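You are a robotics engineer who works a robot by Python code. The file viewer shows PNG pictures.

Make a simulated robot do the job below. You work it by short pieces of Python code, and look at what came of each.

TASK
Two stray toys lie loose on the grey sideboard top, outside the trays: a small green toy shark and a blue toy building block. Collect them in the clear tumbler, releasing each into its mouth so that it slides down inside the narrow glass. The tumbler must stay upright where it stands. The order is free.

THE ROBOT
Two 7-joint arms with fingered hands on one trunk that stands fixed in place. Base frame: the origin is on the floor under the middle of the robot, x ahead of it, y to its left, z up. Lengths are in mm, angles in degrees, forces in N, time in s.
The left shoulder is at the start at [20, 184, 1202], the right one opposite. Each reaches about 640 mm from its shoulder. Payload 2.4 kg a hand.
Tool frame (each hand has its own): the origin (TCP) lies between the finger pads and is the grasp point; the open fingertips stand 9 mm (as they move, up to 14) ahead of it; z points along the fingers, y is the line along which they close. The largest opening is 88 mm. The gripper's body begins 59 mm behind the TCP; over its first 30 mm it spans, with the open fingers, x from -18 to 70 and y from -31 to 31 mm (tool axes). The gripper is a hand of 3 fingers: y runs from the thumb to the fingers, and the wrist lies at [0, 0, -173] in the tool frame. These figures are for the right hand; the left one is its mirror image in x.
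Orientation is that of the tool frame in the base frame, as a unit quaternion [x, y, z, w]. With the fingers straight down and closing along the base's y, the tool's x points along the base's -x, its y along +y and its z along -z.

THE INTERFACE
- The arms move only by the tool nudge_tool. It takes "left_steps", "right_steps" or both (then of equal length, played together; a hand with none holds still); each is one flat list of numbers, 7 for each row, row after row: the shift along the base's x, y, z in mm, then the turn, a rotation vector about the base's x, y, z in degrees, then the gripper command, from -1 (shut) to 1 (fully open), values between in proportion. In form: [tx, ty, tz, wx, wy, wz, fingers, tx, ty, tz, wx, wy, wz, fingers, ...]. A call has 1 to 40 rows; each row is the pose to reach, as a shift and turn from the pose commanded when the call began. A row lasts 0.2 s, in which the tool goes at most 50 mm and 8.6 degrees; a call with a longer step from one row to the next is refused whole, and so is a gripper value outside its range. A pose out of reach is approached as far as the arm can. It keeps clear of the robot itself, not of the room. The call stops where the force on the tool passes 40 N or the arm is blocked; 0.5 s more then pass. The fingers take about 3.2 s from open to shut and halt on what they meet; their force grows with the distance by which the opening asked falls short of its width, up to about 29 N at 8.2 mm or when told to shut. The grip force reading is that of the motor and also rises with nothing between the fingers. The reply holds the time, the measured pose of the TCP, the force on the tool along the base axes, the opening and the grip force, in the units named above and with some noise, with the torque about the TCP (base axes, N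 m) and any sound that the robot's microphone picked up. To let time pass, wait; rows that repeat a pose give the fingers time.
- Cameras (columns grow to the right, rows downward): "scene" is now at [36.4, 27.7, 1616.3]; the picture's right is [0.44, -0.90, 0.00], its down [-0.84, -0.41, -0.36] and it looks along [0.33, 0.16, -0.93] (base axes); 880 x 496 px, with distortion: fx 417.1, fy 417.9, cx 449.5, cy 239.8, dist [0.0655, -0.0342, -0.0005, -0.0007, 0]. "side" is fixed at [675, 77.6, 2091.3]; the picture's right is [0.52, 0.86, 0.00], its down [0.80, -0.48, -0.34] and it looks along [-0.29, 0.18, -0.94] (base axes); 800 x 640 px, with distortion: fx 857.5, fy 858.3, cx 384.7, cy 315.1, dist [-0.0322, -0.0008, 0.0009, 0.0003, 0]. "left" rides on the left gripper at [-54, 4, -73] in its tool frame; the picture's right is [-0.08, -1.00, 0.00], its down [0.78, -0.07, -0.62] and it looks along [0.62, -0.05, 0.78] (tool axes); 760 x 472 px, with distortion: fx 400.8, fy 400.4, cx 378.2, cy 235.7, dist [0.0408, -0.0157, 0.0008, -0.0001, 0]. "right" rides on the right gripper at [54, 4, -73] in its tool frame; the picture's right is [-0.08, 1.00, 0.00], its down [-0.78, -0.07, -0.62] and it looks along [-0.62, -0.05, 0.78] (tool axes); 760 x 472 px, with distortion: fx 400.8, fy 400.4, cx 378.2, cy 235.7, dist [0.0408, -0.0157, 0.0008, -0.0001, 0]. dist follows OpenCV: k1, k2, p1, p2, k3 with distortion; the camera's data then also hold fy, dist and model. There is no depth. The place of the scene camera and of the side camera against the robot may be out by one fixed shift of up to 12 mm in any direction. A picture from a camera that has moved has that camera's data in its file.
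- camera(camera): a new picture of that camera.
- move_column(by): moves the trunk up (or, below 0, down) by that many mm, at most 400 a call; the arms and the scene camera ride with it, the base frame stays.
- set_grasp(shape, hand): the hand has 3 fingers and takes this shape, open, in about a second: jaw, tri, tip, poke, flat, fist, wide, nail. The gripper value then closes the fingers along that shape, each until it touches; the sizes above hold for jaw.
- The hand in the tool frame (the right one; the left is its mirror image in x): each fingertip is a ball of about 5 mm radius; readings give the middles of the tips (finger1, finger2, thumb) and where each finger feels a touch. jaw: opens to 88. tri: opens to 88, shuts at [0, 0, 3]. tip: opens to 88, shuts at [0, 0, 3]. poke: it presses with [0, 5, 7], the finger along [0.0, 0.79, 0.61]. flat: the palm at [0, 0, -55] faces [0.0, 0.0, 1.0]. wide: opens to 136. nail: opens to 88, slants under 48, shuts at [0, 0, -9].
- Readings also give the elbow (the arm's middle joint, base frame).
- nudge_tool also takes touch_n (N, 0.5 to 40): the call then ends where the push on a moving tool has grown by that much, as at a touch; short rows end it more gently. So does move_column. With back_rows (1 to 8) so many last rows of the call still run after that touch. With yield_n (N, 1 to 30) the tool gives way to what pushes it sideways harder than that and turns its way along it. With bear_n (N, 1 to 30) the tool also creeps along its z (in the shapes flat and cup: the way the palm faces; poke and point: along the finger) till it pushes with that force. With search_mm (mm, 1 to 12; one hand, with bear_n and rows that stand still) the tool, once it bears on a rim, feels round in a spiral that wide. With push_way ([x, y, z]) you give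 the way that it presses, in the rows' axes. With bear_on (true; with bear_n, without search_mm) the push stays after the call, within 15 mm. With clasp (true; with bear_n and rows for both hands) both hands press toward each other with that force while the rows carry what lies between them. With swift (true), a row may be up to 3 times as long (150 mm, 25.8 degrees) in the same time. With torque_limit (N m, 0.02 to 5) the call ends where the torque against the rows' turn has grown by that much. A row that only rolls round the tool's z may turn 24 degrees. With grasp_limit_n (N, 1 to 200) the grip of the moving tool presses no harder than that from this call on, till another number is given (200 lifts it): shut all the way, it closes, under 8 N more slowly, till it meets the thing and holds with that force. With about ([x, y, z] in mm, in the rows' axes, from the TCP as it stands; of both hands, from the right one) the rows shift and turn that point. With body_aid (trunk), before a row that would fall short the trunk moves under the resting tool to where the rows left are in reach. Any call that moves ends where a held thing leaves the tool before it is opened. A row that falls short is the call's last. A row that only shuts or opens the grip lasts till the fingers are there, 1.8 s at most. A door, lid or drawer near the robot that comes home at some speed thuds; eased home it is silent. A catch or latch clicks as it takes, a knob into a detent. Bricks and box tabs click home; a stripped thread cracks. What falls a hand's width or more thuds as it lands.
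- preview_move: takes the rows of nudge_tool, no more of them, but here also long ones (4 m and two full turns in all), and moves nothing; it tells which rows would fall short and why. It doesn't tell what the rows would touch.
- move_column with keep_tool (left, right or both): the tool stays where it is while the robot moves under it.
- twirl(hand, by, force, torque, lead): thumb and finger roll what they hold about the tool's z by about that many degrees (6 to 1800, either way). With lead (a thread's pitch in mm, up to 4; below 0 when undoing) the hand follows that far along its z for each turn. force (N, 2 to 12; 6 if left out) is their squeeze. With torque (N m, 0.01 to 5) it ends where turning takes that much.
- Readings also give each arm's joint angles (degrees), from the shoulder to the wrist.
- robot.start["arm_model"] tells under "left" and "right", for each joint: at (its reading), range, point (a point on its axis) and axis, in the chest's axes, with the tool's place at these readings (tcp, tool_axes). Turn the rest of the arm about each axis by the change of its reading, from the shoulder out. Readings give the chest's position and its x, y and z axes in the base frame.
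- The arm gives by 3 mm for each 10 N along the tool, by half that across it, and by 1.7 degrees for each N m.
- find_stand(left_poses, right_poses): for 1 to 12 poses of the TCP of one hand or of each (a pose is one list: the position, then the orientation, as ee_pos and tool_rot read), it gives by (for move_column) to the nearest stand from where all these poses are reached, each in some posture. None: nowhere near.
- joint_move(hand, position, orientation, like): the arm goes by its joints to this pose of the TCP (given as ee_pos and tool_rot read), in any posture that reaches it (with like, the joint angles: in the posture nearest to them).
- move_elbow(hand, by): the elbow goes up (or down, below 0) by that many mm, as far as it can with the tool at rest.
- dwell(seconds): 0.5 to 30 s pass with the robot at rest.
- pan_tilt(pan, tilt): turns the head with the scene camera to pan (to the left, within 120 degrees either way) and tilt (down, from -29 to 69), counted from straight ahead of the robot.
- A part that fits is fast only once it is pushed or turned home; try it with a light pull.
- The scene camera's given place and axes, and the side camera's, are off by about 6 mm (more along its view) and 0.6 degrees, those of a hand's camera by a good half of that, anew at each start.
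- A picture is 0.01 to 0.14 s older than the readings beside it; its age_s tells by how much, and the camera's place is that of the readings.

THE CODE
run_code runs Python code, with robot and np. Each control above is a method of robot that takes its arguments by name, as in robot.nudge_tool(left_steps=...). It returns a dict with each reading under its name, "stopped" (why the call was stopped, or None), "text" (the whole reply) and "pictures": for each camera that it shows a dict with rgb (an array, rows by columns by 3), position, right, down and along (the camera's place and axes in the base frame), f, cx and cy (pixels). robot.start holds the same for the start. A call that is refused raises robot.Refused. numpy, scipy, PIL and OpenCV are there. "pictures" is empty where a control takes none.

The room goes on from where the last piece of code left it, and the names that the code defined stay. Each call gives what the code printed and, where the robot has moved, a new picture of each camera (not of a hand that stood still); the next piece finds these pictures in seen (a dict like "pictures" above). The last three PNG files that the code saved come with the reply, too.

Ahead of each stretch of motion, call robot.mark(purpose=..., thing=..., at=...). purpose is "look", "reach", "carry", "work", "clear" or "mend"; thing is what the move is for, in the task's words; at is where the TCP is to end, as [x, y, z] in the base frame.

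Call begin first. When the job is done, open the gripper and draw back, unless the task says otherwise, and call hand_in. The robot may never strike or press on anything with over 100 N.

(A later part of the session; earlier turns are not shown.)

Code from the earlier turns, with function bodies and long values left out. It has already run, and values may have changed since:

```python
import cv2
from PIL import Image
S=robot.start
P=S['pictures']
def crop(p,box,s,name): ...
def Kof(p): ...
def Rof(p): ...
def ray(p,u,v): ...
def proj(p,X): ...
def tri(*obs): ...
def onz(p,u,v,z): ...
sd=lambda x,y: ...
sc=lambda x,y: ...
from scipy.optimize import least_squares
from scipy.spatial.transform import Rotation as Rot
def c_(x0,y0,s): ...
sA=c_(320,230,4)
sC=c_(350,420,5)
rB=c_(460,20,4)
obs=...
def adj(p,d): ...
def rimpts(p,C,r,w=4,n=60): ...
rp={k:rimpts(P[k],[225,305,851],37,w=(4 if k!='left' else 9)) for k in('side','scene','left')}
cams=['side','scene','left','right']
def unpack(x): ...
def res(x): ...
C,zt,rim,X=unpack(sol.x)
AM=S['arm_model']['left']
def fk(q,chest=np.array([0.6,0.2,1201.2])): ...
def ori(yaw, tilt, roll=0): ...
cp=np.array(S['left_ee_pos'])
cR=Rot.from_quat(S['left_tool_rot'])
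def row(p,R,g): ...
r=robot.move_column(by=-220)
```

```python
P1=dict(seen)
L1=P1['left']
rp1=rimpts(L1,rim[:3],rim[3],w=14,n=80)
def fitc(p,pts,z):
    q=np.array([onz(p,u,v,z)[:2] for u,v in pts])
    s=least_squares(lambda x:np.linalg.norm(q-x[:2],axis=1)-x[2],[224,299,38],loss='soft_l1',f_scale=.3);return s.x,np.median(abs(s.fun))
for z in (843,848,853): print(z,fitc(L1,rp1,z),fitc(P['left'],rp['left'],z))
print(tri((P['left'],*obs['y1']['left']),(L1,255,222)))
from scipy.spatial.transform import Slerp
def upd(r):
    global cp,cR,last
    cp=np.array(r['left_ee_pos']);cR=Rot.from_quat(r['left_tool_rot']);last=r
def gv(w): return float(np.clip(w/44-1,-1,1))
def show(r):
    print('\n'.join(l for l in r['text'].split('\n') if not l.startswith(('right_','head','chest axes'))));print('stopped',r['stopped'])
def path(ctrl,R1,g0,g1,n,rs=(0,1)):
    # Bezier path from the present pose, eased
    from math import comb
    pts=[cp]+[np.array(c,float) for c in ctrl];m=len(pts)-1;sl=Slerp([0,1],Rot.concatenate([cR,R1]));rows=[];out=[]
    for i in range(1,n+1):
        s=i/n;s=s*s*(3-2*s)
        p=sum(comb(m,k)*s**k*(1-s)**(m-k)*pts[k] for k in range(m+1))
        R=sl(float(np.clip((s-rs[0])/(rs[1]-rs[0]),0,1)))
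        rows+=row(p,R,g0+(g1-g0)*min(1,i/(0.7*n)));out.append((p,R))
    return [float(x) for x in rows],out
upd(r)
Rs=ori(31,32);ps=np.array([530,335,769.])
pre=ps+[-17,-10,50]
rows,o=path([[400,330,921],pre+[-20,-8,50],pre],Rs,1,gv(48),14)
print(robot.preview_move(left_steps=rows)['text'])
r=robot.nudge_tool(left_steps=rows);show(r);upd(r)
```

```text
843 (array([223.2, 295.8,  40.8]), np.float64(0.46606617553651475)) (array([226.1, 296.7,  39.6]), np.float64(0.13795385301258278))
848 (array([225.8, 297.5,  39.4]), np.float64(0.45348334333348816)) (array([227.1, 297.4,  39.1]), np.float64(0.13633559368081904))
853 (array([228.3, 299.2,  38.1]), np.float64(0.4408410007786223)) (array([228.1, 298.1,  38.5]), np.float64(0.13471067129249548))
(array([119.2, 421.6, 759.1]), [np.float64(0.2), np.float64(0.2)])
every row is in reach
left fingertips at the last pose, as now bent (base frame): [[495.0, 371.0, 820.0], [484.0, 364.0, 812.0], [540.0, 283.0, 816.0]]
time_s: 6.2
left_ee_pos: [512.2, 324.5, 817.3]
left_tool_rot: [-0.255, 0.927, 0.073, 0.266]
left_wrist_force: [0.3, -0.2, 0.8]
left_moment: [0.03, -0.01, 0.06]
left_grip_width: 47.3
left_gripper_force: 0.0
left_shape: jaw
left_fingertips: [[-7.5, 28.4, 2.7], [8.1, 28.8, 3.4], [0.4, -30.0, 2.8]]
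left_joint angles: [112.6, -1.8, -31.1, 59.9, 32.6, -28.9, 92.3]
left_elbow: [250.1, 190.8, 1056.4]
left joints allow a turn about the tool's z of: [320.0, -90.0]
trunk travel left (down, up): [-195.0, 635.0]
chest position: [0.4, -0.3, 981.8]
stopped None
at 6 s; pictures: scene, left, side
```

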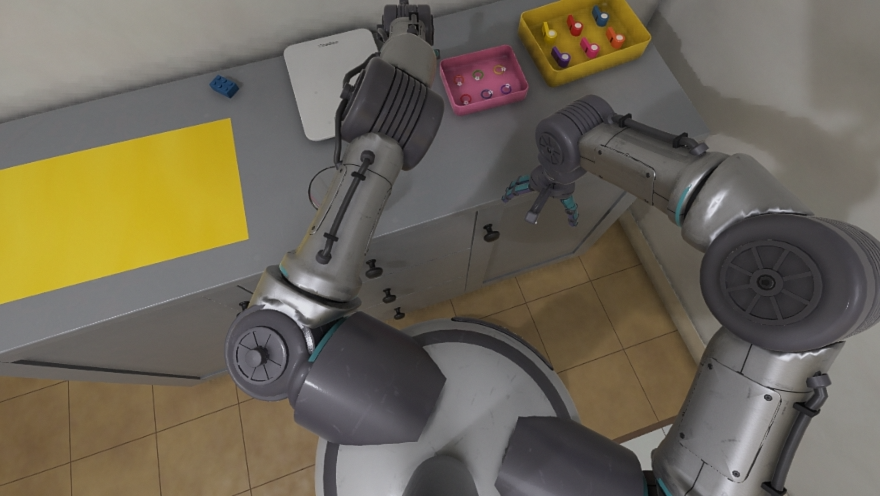

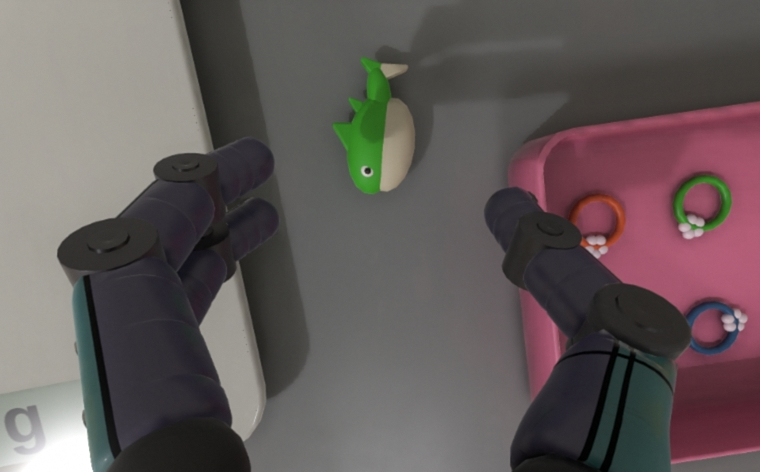

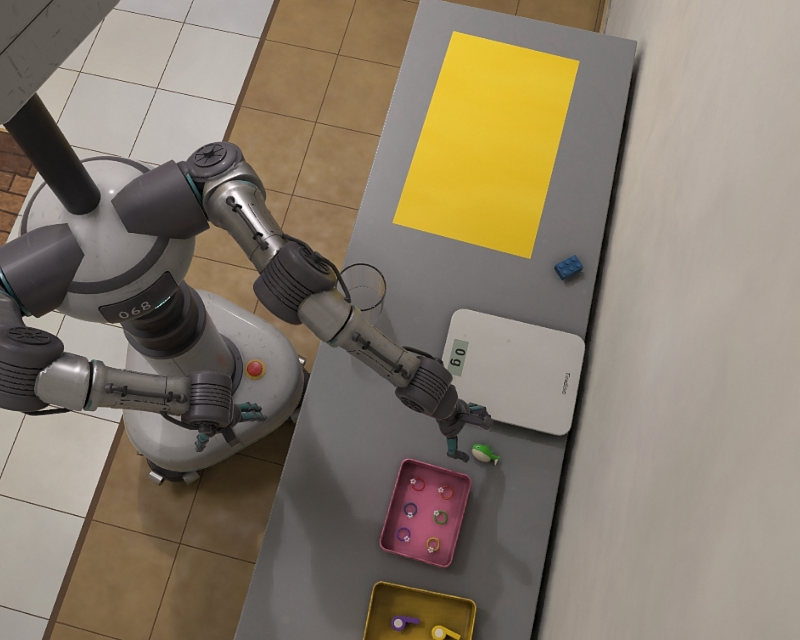

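```python
P2=dict(seen);L2=P2['left'];r2=r
print({k:v for k,v in L2.items() if k!='rgb'})
tips=cp+cR.apply(np.array(r['left_fingertips']))
print(tips,proj(L2,tips))
im=L2['rgb'].copy()
crop(L2,(310,40,450,210),6,'a.png')
crop(L2,(550,160,760,370),4,'b.png')
big=cv2.resize(im,None,fx=2,fy=2,interpolation=cv2.INTER_CUBIC)
for t in tips:
    u=proj(L2,t)[0];d=(t-L2['position'])@L2['along']
    cv2.circle(big,tuple(((u+.5)*2).astype(int)),int(2*5.5*400/d),(255,255,0),1)
Image.fromarray(big).save('c.png')
```

```text
{'position': array([515.8, 333.4, 908.7]), 'right': array([ 0.6, -0.8,  0. ]), 'down': array([-0.8, -0.6,  0.1]), 'along': array([-0.1, -0.1, -1. ]), 'f': 400.8, 'cx': 378.2, 'cy': 235.7, 'fy': 400.4, 'dist': array([ 0., -0.,  0., -0.,  0.]), 'model': 'radial', 'age_s': 0.109}
[[504.4 352.9 819. ]
 [493.1 346.7 810.1]
 [528.5 299.3 814.7]] [[256.8 181.5]
 [262.4 235.1]
 [508.4 228. ]]
at 6 s; pictures: a.png, b.png, c.png
```

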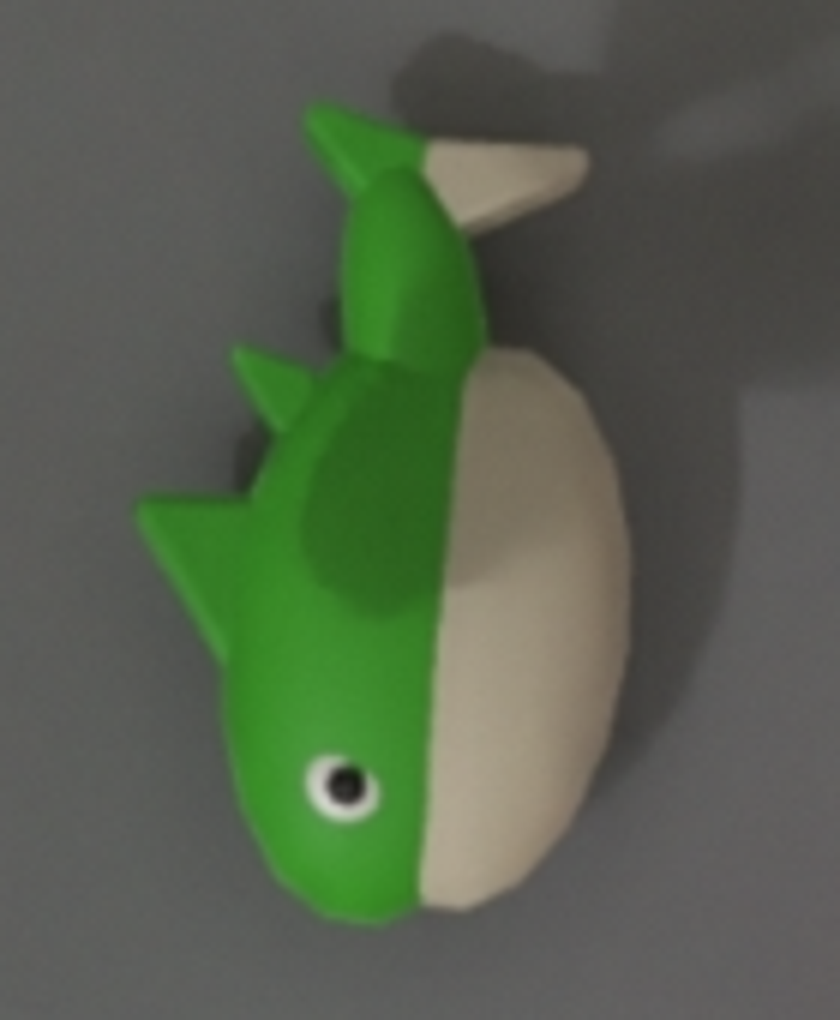

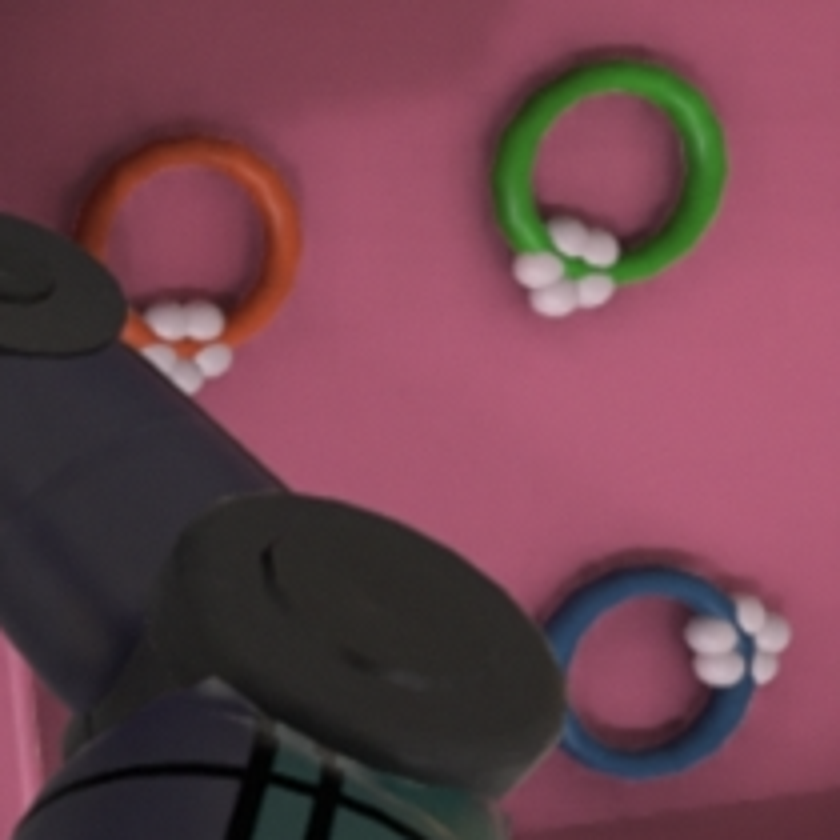

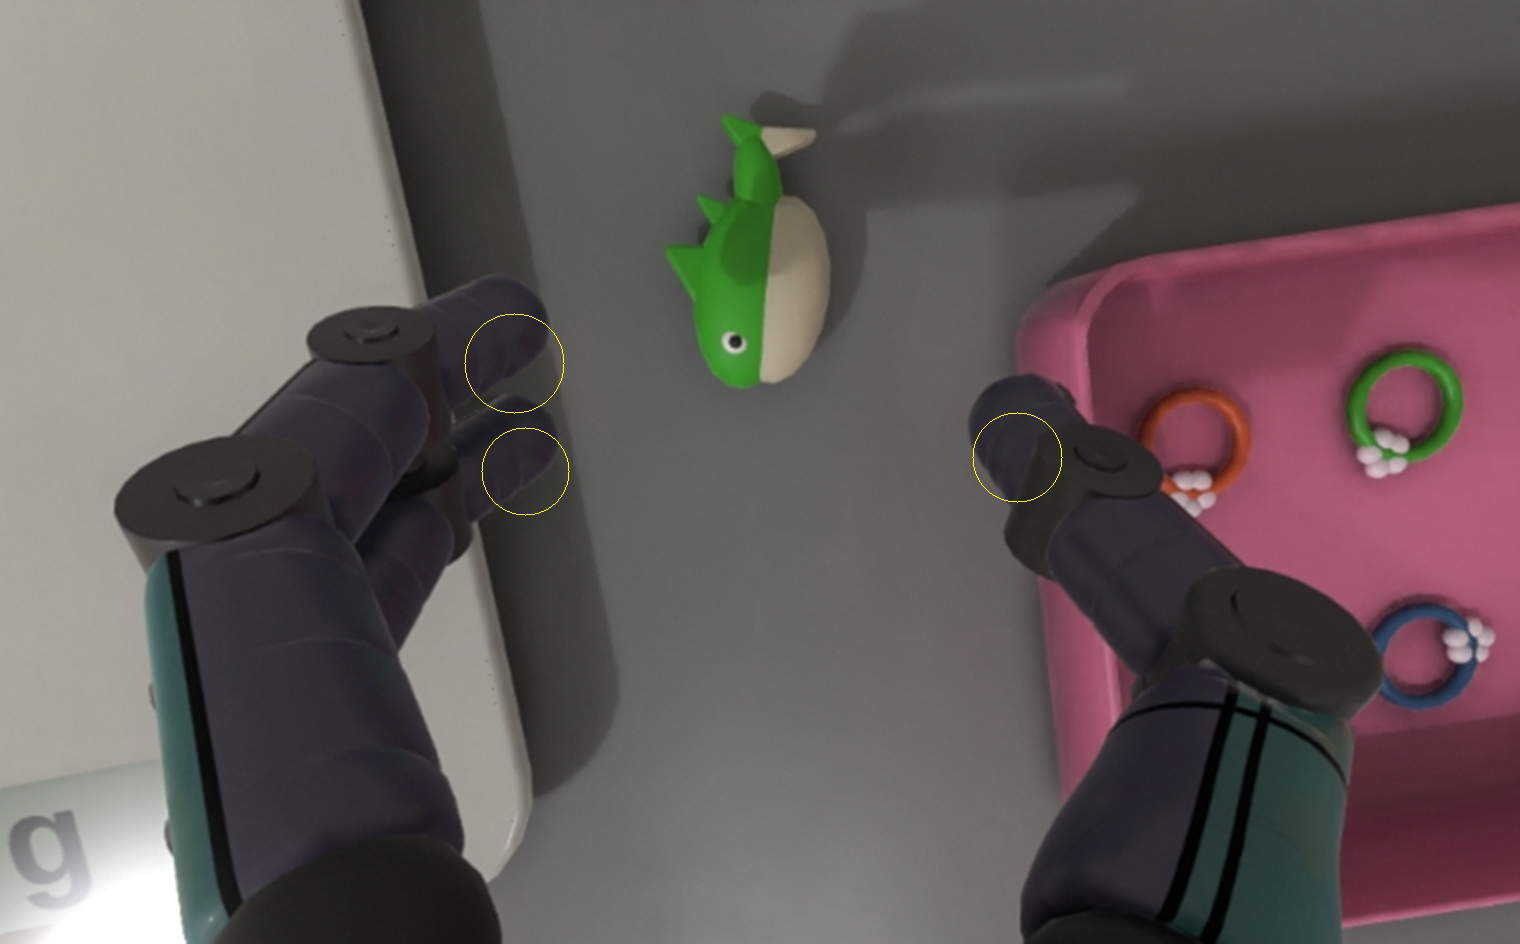

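```python
a2=c_(310,40,6);b2=c_(550,160,4);sS=c_(460,430,16);sK=c_(545,245,16)
PIC={'side':P['side'],'scene':P['scene'],'left':P['left'],'right':P['right'],'left1':L1,'left2':L2,'scene1':P1['scene'],'scene2':P2['scene']}
obs['y1']['left1']=(255,222);obs['y1']['scene2']=(247.5,239)
obs['y4']={'side':sA(843,117),'scene2':(230.5,118.5)};onplane=['y1','y2','y3','y4']
obs['f2']['left2']=b2(185,345);obs['f4']['left2']=b2(570,267);obs['f3']['left2']=b2(741,642)
obs['fin']['left2']=a2(140,500)
obs['eye']={'side':sS(290,277),'left2':a2(345,785)}
obs['tl']={'side':sS(565,565),'left2':a2(585,160)}
obs['tu']={'side':sS(640,418),'left2':a2(312,108),'right':rB(945,692)}
rp['left1']=rp1;rp['scene1']=rimpts(P1['scene'],[225,305,851],38,w=5)
tipobs=[('left2',tips[0],(248,161)),('left2',tips[1],(257.5,218.5)),('left2',tips[2],(506.5,208))]
t1=np.array([246.5,342.4,921.4])+Rot.from_quat([0,1,0,0]).apply(np.array(S['left_fingertips']))
tipobs+=[('left1',t1[0],(151,155)),('left1',t1[1],(169,214)),('left1',t1[2],(596,219))]
def adjc(p,d):
    Rc=Rof(p).T;return adj(p,np.r_[Rc@d[:3],Rc@d[3:]])
def cal(p,k,x):
    i=cams.index(k.rstrip('0123456789'));q=adjc(p,x[6*i:6*i+6])
    if i<2:q['position']=q['position']+x[24:27]
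    return q
def bundle():
    names=list(obs);jk=[k for k in PIC if k.startswith('left')];nj=3*len(jk)
    def unpack(x):
        C={k:cal(p,k,x) for k,p in PIC.items()}
        for j,k in enumerate(jk): C[k]['position']=C[k]['position']+x[32+3*j:35+3*j]
        return C,x[27],x[28:32],x[32+nj:].reshape(-1,3)
    def res(x):
        C,zt,rim,X=unpack(x);r=[]
        for i,k in enumerate(cams):
            s=1 if i<2 else .55
            r+=list(x[6*i:6*i+3]/(np.array([4,4,6])*s))+list(x[6*i+3:6*i+6]/(.4*s))
        r+=list(x[24:27]/5)+list(x[32:32+nj]/.6)
        for n,Xi in zip(names,X):
            for k,uv in obs[n].items(): r+=list((proj(C[k],Xi)[0]-uv)/(1. if k.startswith('left') else .5))
            if n in onplane: r.append((Xi[2]-zt)/.5)
            if n[0]=='f' and n!='fin': r.append((Xi[2]-zt-5)/2)
        for k,T,uv in tipobs: r+=list((proj(C[k],T)[0]-uv)/3)
        for k,pts in rp.items():
            for u,v in pts[::2]:
                q=onz(C[k],u,v,rim[2]); r.append((np.linalg.norm(q[:2]-rim[:2])-rim[3])/1.2)
        return np.array(r)
    x0=np.r_[np.zeros(27),758,225,300,849,38,np.zeros(nj),np.concatenate([onz(P['side'],*obs[n]['side'],765) for n in names])]
    sol=least_squares(res,x0,loss='soft_l1');C,zt,rim,X=unpack(sol.x)
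    print(sol.x[:27],zt,rim,sol.x[32:32+nj],sol.cost,np.sqrt(np.diag(np.linalg.inv(sol.jac.T@sol.jac)))[27:32])
    return sol.x,C,zt,rim,dict(zip(names,X))
xs,C,zt,rim,X=bundle();print(X)
for n,uv in dict(nose=(400,922),rear=(450,345),belly=(632,600),back=(222,680),finbase=(248,500),fintip=(137,498),mid1=(420,900),mid2=(465,380)).items(): print(n,onz(C['left2'],*a2(*uv),X['fin'][2]))
for n,uv,z in(('pinkcorner',(545,150),zt+35),('pinkrim',(555,400),zt+35),('pinkfoot',(508,170),zt+3),('scale',(180,0),779),('scale',(265,380),779)): print(n,onz(C['left2'],*uv,z))
print(tri((C['side'],*sC(598,285)),(C['left2'],552,141)))
```

```text
[ 0.4  0.3 -0.   0.  -0.2  0.1  1.3  0.1 -0.9 -0.4  0.3  0.2  0.1  3.
  1.1  0.  -0.1 -0.1 -1.8  0.8  0.6 -0.  -0.2  0.2  1.2 -1.7  0.4] 759.729935084489 [224.  298.4 850.1  38.9] [-0.1  0.   0.   0.6  0.3 -0.1 -0.3 -1.3 -0.1] 23.73611075786138 [1.4 0.8 0.6 1.1 0.2]
{'T': array([420.9, 343.5, 778.3]), 'f1': array([511.6, 219.2, 765.5]), 'f2': array([545.2, 248.6, 765. ]), 'f3': array([552.9, 188.5, 765.3]), 'f4': array([571. , 224.3, 765.2]), 'f5': array([580.5, 165.9, 765.2]), 'f6': array([612.8, 188.1, 765.6]), 'l1': array([353.5, 394.9, 779.2]), 'l2': array([411.8, 370.2, 778. ]), 'l3': array([370.5, 411.5, 781.4]), 'l4': array([395. , 353.5, 776.2]), 'y1': array([116.2, 422.8, 759.6]), 'y2': array([-166.6,  728.6,  759.8]), 'y3': array([ 10.3, 893.6, 759.7]), 'fin': array([526. , 350.9, 767.7]), 'y4': array([295.5, 586. , 759.6]), 'eye': array([519.7, 332.4, 769.8]), 'tl': array([556.7, 341.3, 764.2]), 'tu': array([549. , 355. , 767.5])}
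nose [515.1 325.3 767.7]
rear [543.2 341.5 767.7]
belly [537.7 325.  767.7]
back [520.5 341.5 767.7]
finbase [529.6 346.  767.7]
fintip [526.1 351.1 767.7]
mid1 [516.8 325.1 767.7]
mid2 [542.1 339.7 767.7]
pinkcorner [551.6 294.3 794.7]
pinkrim [494.7 246.8 794.7]
pinkfoot [549.2 290.9 762.7]
scale [528. 405. 779.]
scale [443.3 320.6 779. ]
(array([554.6, 293.2, 793.2]), [np.float64(0.8), np.float64(0.8)])
at 6 s; pictures: none, as the robot has not moved
```

```python
def toolpt(p,tp,tR,uv,x):
    o,d=ray(p,*uv);o=tR.inv().apply(o-tp);d=tR.inv().apply(d);return o+d*(x-o[0])/d[0]
tp2=np.array(r2['left_ee_pos']);tR2=Rot.from_quat(r2['left_tool_rot'])
for n,uv,x in[('th dist',(550,228),-6.5),('th dist out',(581,237),-6.5),('th dist in',(520,220),-6.5),('th mid',(640,314),-7.5),('th mid out',(691,335),-7.5),('th mid in',(590,300),-7.5),('th prox out',(670,468),0),('th prox in',(511,460),0),
  ('f dist',(186,166),-14.5),('f dist out',(154,171),-14.5),('f mid',(108,243),-15.5),('f mid out',(58,254),-15.5),('f base',(178,470),-17)]:
    print(n,toolpt(C['left2'],tp2,tR2,uv,x))
tp1=np.array([246.5,342.4,921.4]);tR1=Rot.from_quat([0,1,0,0])
for n,uv,x in[('th dist',(621,232),-6.5),('th mid',(624,308),-7.5),('f dist',(121,167),-14.5),('f mid',(103,243),-15.5)]:
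    print('open',n,toolpt(C['left1'],tp1,tR1,uv,x))
for uv in[(509,165),(512,250),(520,330),(530,395),(540,160),(552,350)]: print(uv,onz(C['left2'],*uv,793),onz(C['left2'],*uv,762))
for uv in[(300,194),(440,232),(585,270)]: print(onz(C['side'],*sC(*uv),793))
crop(P2['side'],(400,360,520,490),8,'a.png')
crop(P1['side'],(340,190,450,310),8,'b.png')
```

```text
th dist [ -6.5 -32.6 -12.4]
th dist out [ -6.5 -37.8 -14.6]
th dist in [ -6.5 -27.2 -10.3]
th mid [ -7.5 -38.4 -34.2]
th mid out [ -7.5 -44.1 -37.6]
th mid in [ -7.5 -31.8 -32. ]
th prox out [  0.  -36.2 -52.7]
th prox in [  0.  -16.2 -52.8]
f dist [-14.5  34.8 -12.9]
f dist out [-14.5  39.1 -15.3]
f mid [-15.5  36.  -35.1]
f mid out [-15.5  40.5 -37.6]
f base [-17.   16.8 -61.8]
open th dist [ -6.5 -46.8 -10.5]
open th mid [ -7.5 -36.5 -31.7]
open f dist [-14.5  44.9 -13.2]
open f mid [-15.5  36.9 -33.6]
(509, 165) [543.  299.7 793. ] [551.1 291.4 762. ]
(512, 250) [523.9 284.1 793. ] [526.8 271.7 762. ]
(520, 330) [505.9 267.6 793. ] [504.  250.6 762. ]
(530, 395) [491.4 252.8 793. ] [485.5 231.9 762. ]
(540, 160) [549.2 293.2 793. ] [558.9 283.3 762. ]
(552, 350) [506.5 255.8 793. ] [504.7 235.8 762. ]
[484.  230.1 793. ]
[515.8 260.4 793. ]
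[548.2 291.8 793. ]
at 6 s; pictures: a.png, b.png
```

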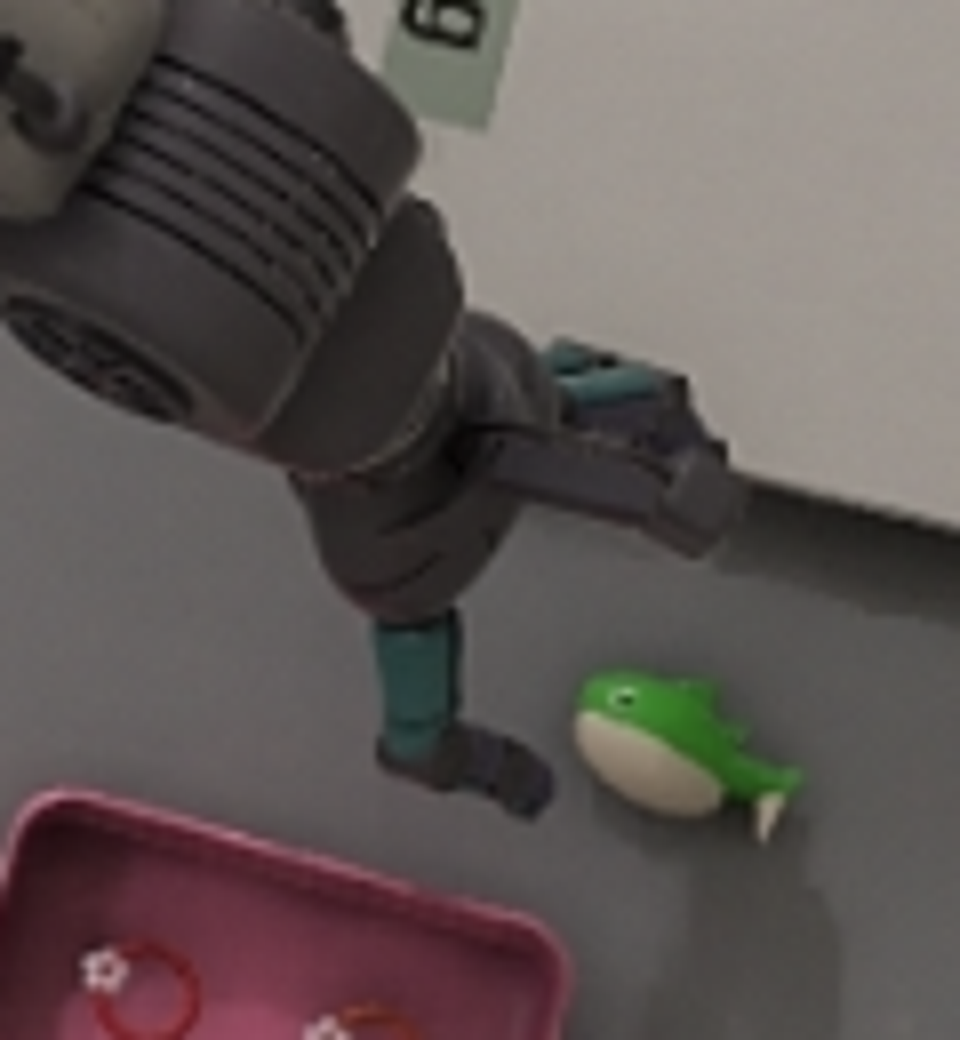

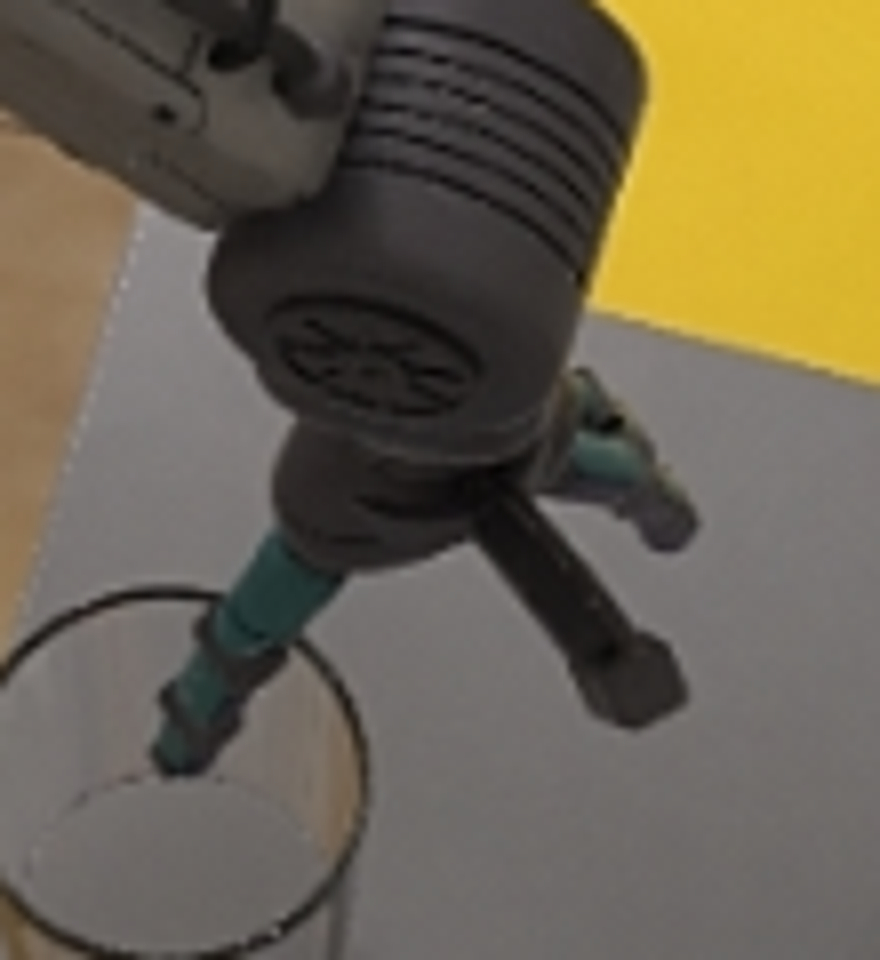

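```python
def handpts(w):
    # rough outline of thumb and fingers at opening w (tool frame)
    yt=w/2+5.5; yd=33.7+(w-47)*.33; ym=37.5+(w-47)*.07; out=[]
    for x0,s in((0,-1),(8,1),(-8,1)):
        ch=[(yt,3,5.3),(yd,-12.6,5.8),(ym,-34.6,7),(18,-62,8.5)]
        for (a,b) in zip(ch[:-1],ch[1:]):
            for t in np.linspace(0,1,6):
                y,z,rr=np.array(a)*(1-t)+np.array(b)*t
                for th in np.linspace(0,2*np.pi,16,endpoint=False):
                    for ph in (-1.2,-.6,0,.6,1.2): out.append([x0+rr*np.sin(ph),s*y+rr*np.cos(ph)*np.cos(th),z+rr*np.cos(ph)*np.sin(th)])
        for (y,z,rr) in ch[1:3]:
            for th in np.linspace(0,2*np.pi,24,endpoint=False):
                for dx in(-rr-.7,rr+.7): out.append([x0+dx,s*y+rr*np.cos(th),z+rr*np.sin(th)])
    return np.array(out)
sc_=np.array([529.1,333.3]);u_=np.array([np.cos(np.radians(30)),np.sin(np.radians(30))])
def gpose(yaw,t,ro,mid,w):
    R=ori(yaw,t,ro);a=R.apply([0,-w/2-5.8,3]);b=R.apply([8,w/2+4.8,3.2])
    p=np.r_[mid-(a+b)[:2]/2,zt+5.5-min(a[2],b[2])];return p,R,p+a,p+b
for yaw,t,ro in[(31,32,0),(31,32,6),(24,31,6),(21,31,6),(21,31,4),(18,31,6),(21,29,5)]:
    p,R,a,b=gpose(yaw,t,ro,sc_-1.5*u_,23.7)
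    H=p+R.apply(handpts(36));d=42.3-(H[:,:2]-sc_)@[.693,-.72];h=H[:,2]-794
    cl=np.where((d>0)&(h>0),np.hypot(d,h),np.maximum(d,h)).min()
    print(yaw,t,ro,p,a,b,'line',round(np.degrees(np.arctan2(*(b-a)[1::-1]))),'clear',cl.round(1),'reach',np.linalg.norm(p+R.apply([0,0,-173])-[20.1,184,982]).round())
```

```text
31 32 0 [529.  333.9 772.2] [539.5 319.6 769.6] [516.1 345.5 765.2] line 132 clear 5.7 reach 447.0
31 32 6 [529.3 333.5 770.4] [539.6 319.5 766. ] [516.  345.6 765.2] line 132 clear 1.4 reach 452.0
24 31 6 [529.5 333.3 770.3] [537.9 318.1 765.9] [517.7 347.  765.2] line 125 clear 3.2 reach 450.0
21 31 6 [529.5 333.2 770.3] [537.1 317.6 765.9] [518.5 347.5 765.2] line 122 clear 4.2 reach 448.0
21 31 4 [529.5 333.4 770.9] [537.1 317.6 767.1] [518.5 347.5 765.2] line 122 clear 6.3 reach 448.0
18 31 6 [529.5 333.1 770.3] [536.4 317.2 765.9] [519.2 347.9 765.2] line 119 clear 5.4 reach 447.0
21 29 5 [529.6 333.4 770.4] [537.2 317.7 766.3] [518.4 347.4 765.2] line 122 clear 4.9 reach 453.0
at 6 s; pictures: none, as the robot has not moved
```

```python
ps,Rs,a,b=gpose(21,30,4.5,sc_-1.5*u_,23.7);print(ps)
robot.mark(purpose="reach",thing="green toy shark",at=[float(v) for v in ps.round()])
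rows,o=path([ps+[-4,0,32],ps+[0,0,7]],Rs,gv(48),gv(36),7)
print(robot.preview_move(left_steps=rows)['text'])
r=robot.nudge_tool(left_steps=rows);show(r);upd(r)
```

```text
[529.5 333.4 770.7]
every row is in reach
left fingertips at the last pose, as now bent (base frame): [[528.0, 364.0, 783.0], [515.0, 359.0, 775.0], [543.0, 307.0, 774.0]]
time_s: 7.9
left_ee_pos: [531.4, 333.4, 778.7]
left_tool_rot: [-0.169, 0.95, 0.085, 0.248]
left_wrist_force: [-1.2, 0.0, -1.2]
left_moment: [-0.02, 0.01, -0.02]
left_grip_width: 35.9
left_gripper_force: 0.0
left_shape: jaw
left_fingertips: [[-7.4, 24.5, 3.5], [8.2, 24.3, 3.4], [0.1, -24.4, 1.8]]
left_joint angles: [99.8, 4.3, -30.6, 40.0, 29.2, -34.9, 87.6]
left_elbow: [259.5, 217.6, 1000.0]
left joints allow a turn about the tool's z of: [290.0, -90.0]
trunk travel left (down, up): [-195.0, 635.0]
chest position: [0.4, -0.3, 981.8]
stopped None
at 8 s; pictures: scene, left, side
```

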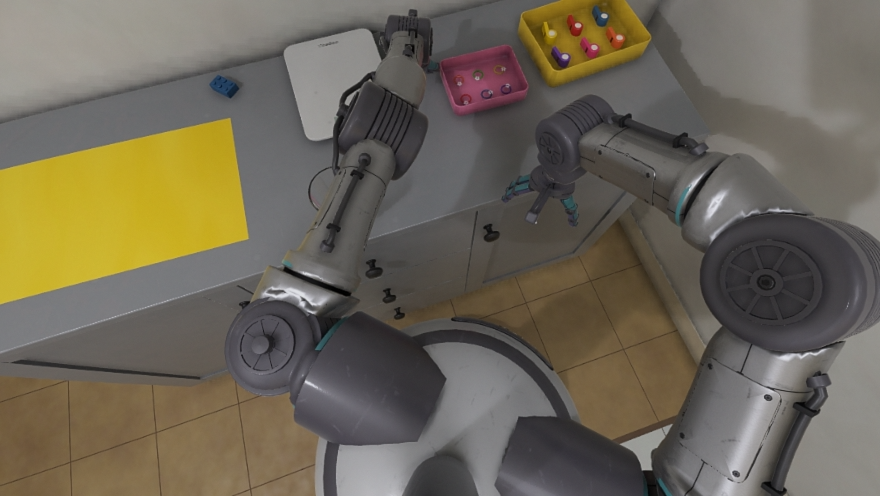

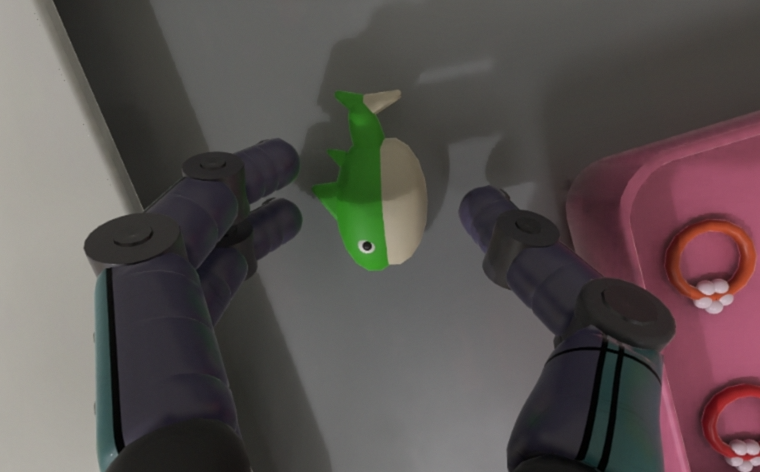

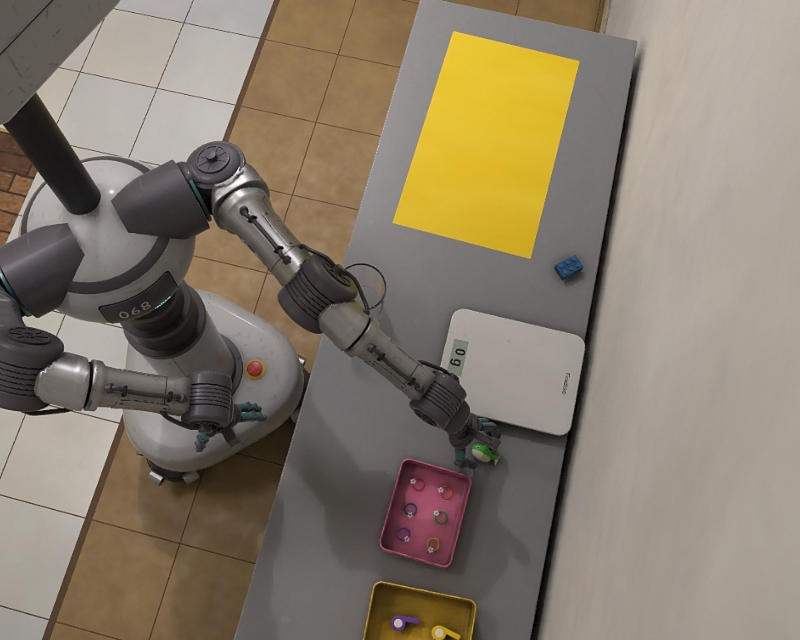

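```python
P3=dict(seen);L3=P3['left'];r3=r
c3=cal(L3,'left',xs)
for n,uv2,uv3 in[('eye',a2(345,785),(366,246)),('fin',a2(140,500),(311,188)),('tl',a2(585,160),(400,93)),('tu',a2(312,108),(336,94)),('f2',b2(185,345),(713,295))]:
    print(n,tri((C['left2'],*uv2),(c3,*uv3)),onz(c3,*uv3,X[n][2]),X[n])
for z in(763,766,769,772):
    print(z,np.linalg.norm(onz(c3,388,264,z)-onz(c3,336,94,z)),np.linalg.norm(onz(C['left2'],*a2(420,903),z)-onz(C['left2'],*a2(312,108),z)))
def overlay(p,pts,name,box,s=4,rad=5.3):
    big=cv2.resize(p['rgb'],None,fx=s,fy=s,interpolation=cv2.INTER_CUBIC)
    for t in pts:
        u=proj(p,t)[0];d=(t-p['position'])@p['along']
        cv2.circle(big,tuple(((u+.5)*s).astype(int)),int(s*rad*400/d),(255,255,0),1)
    Image.fromarray(big).crop(tuple(s*v for v in box)).save(name)
t3=cp+cR.apply(np.array(r['left_fingertips']));print(t3)
overlay(c3,[a,b]+list(t3),'a.png',(230,60,540,310))
```

```text
eye (array([519.8, 332.9, 764.4]), [np.float64(0.4), np.float64(0.4)]) [520.7 333.3 769.8] [519.7 332.4 769.8]
fin (array([526.7, 352.4, 761.2]), [np.float64(0.5), np.float64(0.5)]) [527.5 351.7 767.7] [526.  350.9 767.7]
tl (array([559.2, 342.3, 756. ]), [np.float64(0.3), np.float64(0.3)]) [557.7 342.1 764.2] [556.7 341.3 764.2]
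tu (array([551.2, 356.8, 759.6]), [np.float64(0.3), np.float64(0.3)]) [550.3 355.5 767.5] [549.  355.  767.5]
f2 (array([547.2, 244. , 757.3]), [np.float64(0.2), np.float64(0.2)]) [546.7 250.3 765. ] [545.2 248.6 765. ]
763 45.047368631883415 45.627074559399674
766 43.74324770004809 44.68198505664508
769 42.439126768212844 43.736895553890534
772 41.13500583637769 42.791806051136064
[[530.1 359.1 781.3]
 [517.4 354.5 773.6]
 [541.  311.2 775.2]]
at 8 s; pictures: a.png
```

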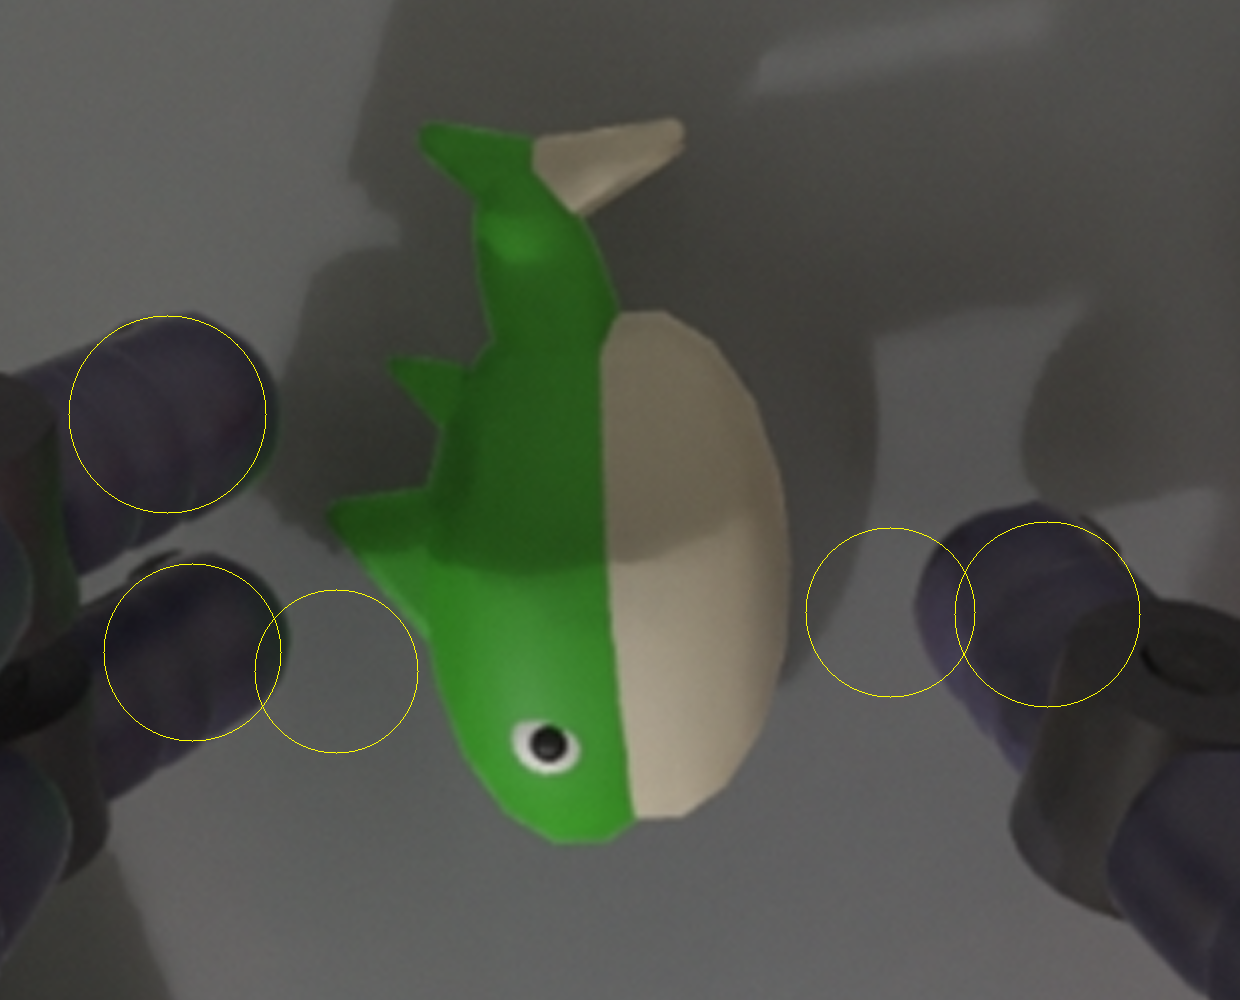

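```python
rows=[]
for dz in [2.5,4.5,6,7,8,9,10,11,12,13,14]: rows+=[0,0.5,-dz,0,0,0,gv(36)]
r=robot.nudge_tool(left_steps=rows,touch_n=2);show(r);upd(r)
print(cp+cR.apply(np.array(r['left_fingertips'])))
```

```text
time_s: 9.8
left_ee_pos: [530.2, 335.4, 771.9]
left_tool_rot: [-0.169, 0.95, 0.085, 0.248]
left_wrist_force: [-0.8, -0.3, 0.8]
left_moment: [0.02, -0.02, 0.03]
left_grip_width: 36.2
left_gripper_force: 0.0
left_shape: jaw
left_fingertips: [[-7.4, 24.5, 3.5], [8.2, 24.3, 3.4], [0.1, -24.4, 1.8]]
left_touch: [-, [10.8, 24.0, 10.2], -]
left_joint angles: [98.6, 4.6, -30.5, 39.1, 29.2, -34.6, 87.9]
left_elbow: [258.6, 216.7, 994.7]
left joints allow a turn about the tool's z of: [290.0, -90.0]
trunk travel left (down, up): [-196.0, 634.0]
chest position: [0.3, -0.4, 981.8]
stopped in row 7 (left hand): the force on the tool changed by as much as was asked; the commanded pose now lies on the row's line, as far along as the tool got
stopped stopped in row 7 (left hand): the force on the tool changed by as much as was asked; the commanded pose now lies on the row's line, as far along as the tool got
[[528.9 361.1 774.5]
 [516.2 356.5 766.8]
 [539.8 313.2 768.4]]
at 10 s; pictures: scene, left, side
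```

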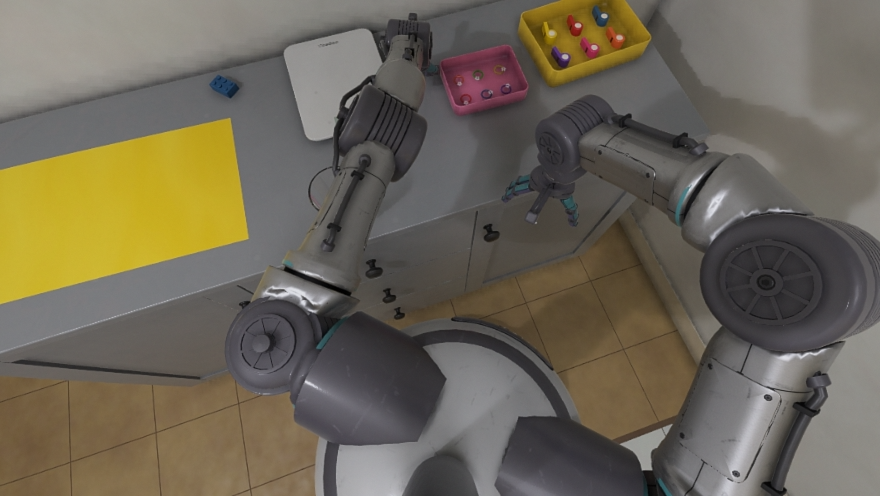

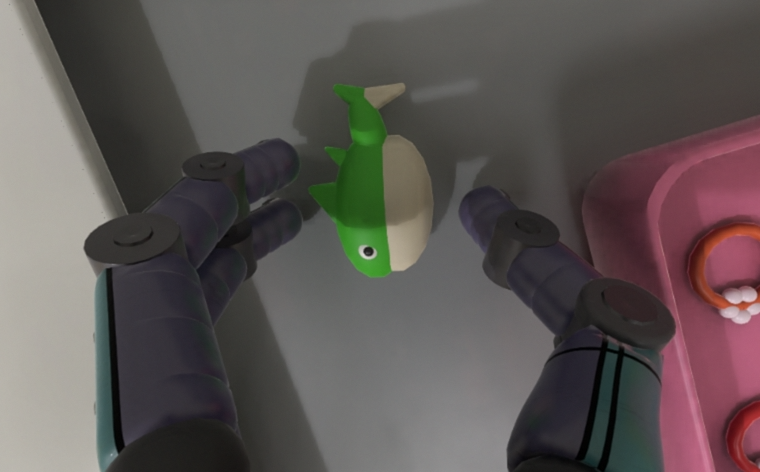

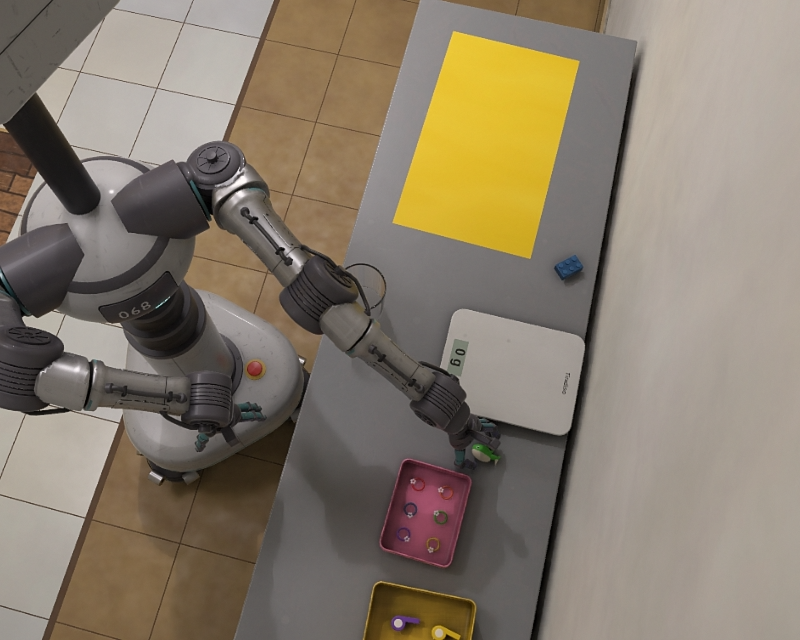

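```python
r=robot.nudge_tool(left_steps=[0,0,0.4,0,0,0,gv(16)]*2,grasp_limit_n=8);show(r);upd(r)
```

```text
time_s: 11.5
left_ee_pos: [530.3, 335.3, 772.3]
left_tool_rot: [-0.171, 0.95, 0.085, 0.248]
left_wrist_force: [-0.4, 0.1, 1.3]
left_moment: [0.04, -0.01, 0.0]
left_grip_width: 20.0
left_gripper_force: 8.1
left_shape: jaw
left_fingertips: [[-8.3, 15.7, 3.6], [7.8, 16.7, 3.4], [-0.7, -14.8, 2.8]]
left_touch: [[-7.1, 12.3, 3.9], [7.5, 13.5, 5.5], [-0.5, -12.3, 4.3]]
left_joint angles: [98.7, 4.6, -30.5, 39.1, 29.2, -34.6, 87.8]
left_elbow: [259.4, 216.1, 993.5]
left joints allow a turn about the tool's z of: [290.0, -90.0]
trunk travel left (down, up): [-196.0, 634.0]
chest position: [0.3, -0.4, 981.8]
stopped None
at 11 s; pictures: scene, left, side
```

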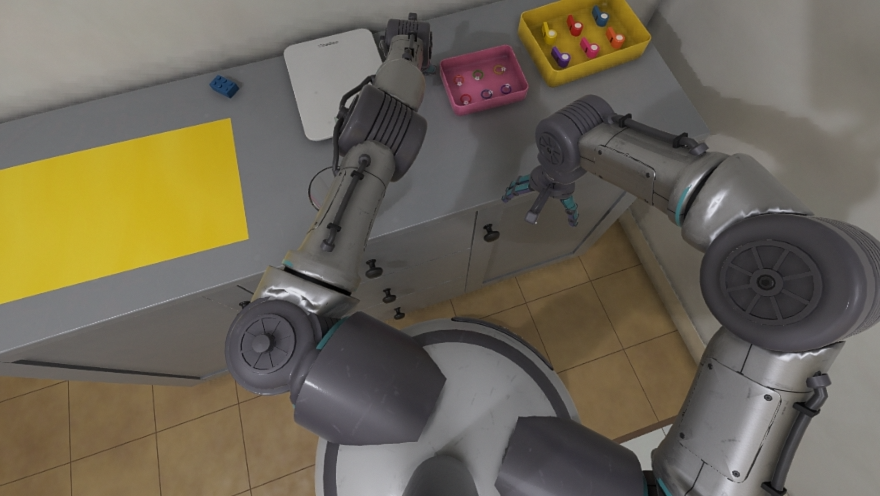

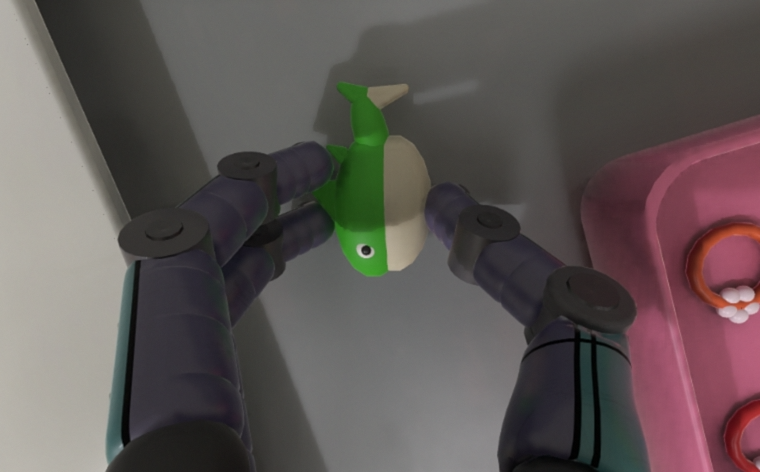

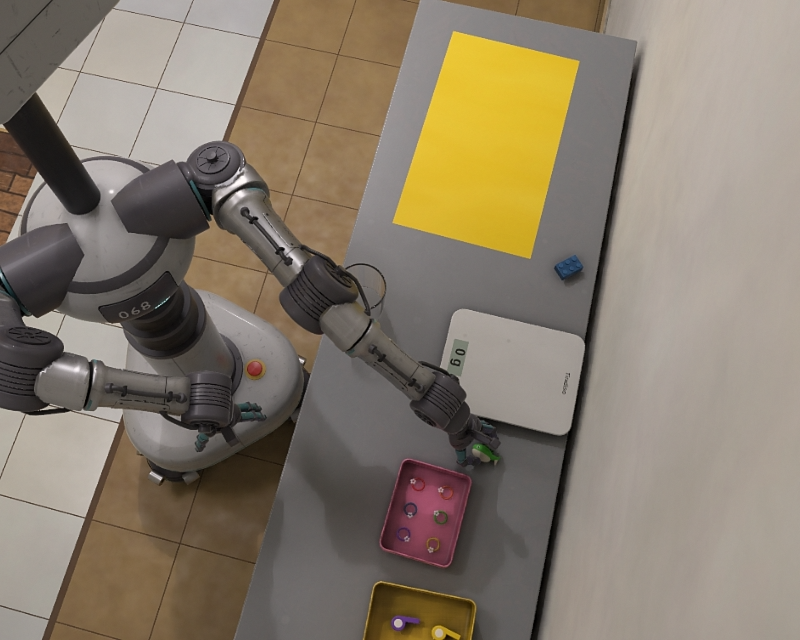

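```python
Rr=ori(30,0)
pr=np.r_[rim[:2],843.]+Rr.apply([1,-1.5,0])
robot.mark(purpose="carry",thing="green toy shark",at=[float(v) for v in pr.round()])
rows,o=path([cp+[-3,0,70],cp+[-20,0,150],pr+[40,0,75],pr+[0,0,42]],Rr,gv(16),gv(16),22,rs=(.12,.95))
print(np.array([p for p,_ in o]))
pv=robot.preview_move(left_steps=rows);print(pv['text'])
if 'every row is in reach' in pv['text']:
    r=robot.nudge_tool(left_steps=rows);show(r);upd(r)
```

```text
[[530.2 335.3 774. ]
 [530.  335.3 778.8]
 [529.4 335.3 786.6]
 [528.1 335.2 796.9]
 [525.5 335.  809.3]
 [520.8 334.5 823.3]
 [512.9 333.6 838.1]
 [501.  332.  852.9]
 [484.4 329.8 866.8]
 [462.7 326.9 879.3]
 [436.3 323.2 889.5]
 [406.3 319.  897.2]
 [374.1 314.5 902.1]
 [341.8 310.1 904.3]
 [311.4 306.  904.2]
 [284.5 302.6 902.2]
 [262.6 299.9 898.9]
 [246.1 298.2 895.1]
 [235.  297.1 891.2]
 [228.3 296.7 888. ]
 [224.9 296.6 885.8]
 [223.9 296.6 885. ]]
every row is in reach
left fingertips at the last pose, as now bent (base frame): [[223.0, 314.0, 881.0], [209.0, 306.0, 882.0], [232.0, 283.0, 882.0]]
time_s: 16.2
left_ee_pos: [225.1, 295.7, 883.4]
left_tool_rot: [-0.256, 0.967, 0.0, -0.002]
left_wrist_force: [0.4, -0.2, 0.3]
left_moment: [0.0, 0.0, 0.0]
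left_grip_width: 20.5
left_gripper_force: 5.6
left_shape: jaw
left_fingertips: [[-8.3, 15.7, 3.6], [7.8, 16.7, 3.4], [-0.7, -14.8, 2.8]]
left_touch: [[-7.0, 13.4, 4.4], [6.3, 12.1, 2.0], [-0.6, -12.7, 4.8]]
left_joint angles: [162.5, -6.5, -36.0, 129.3, 22.9, -42.4, 68.7]
left_elbow: [109.7, 173.1, 1203.0]
left joints allow a turn about the tool's z of: [260.0, -130.0]
trunk travel left (down, up): [-196.0, 634.0]
chest position: [0.3, -0.3, 981.8]
stopped None
at 16 s; pictures: scene, left, side
```

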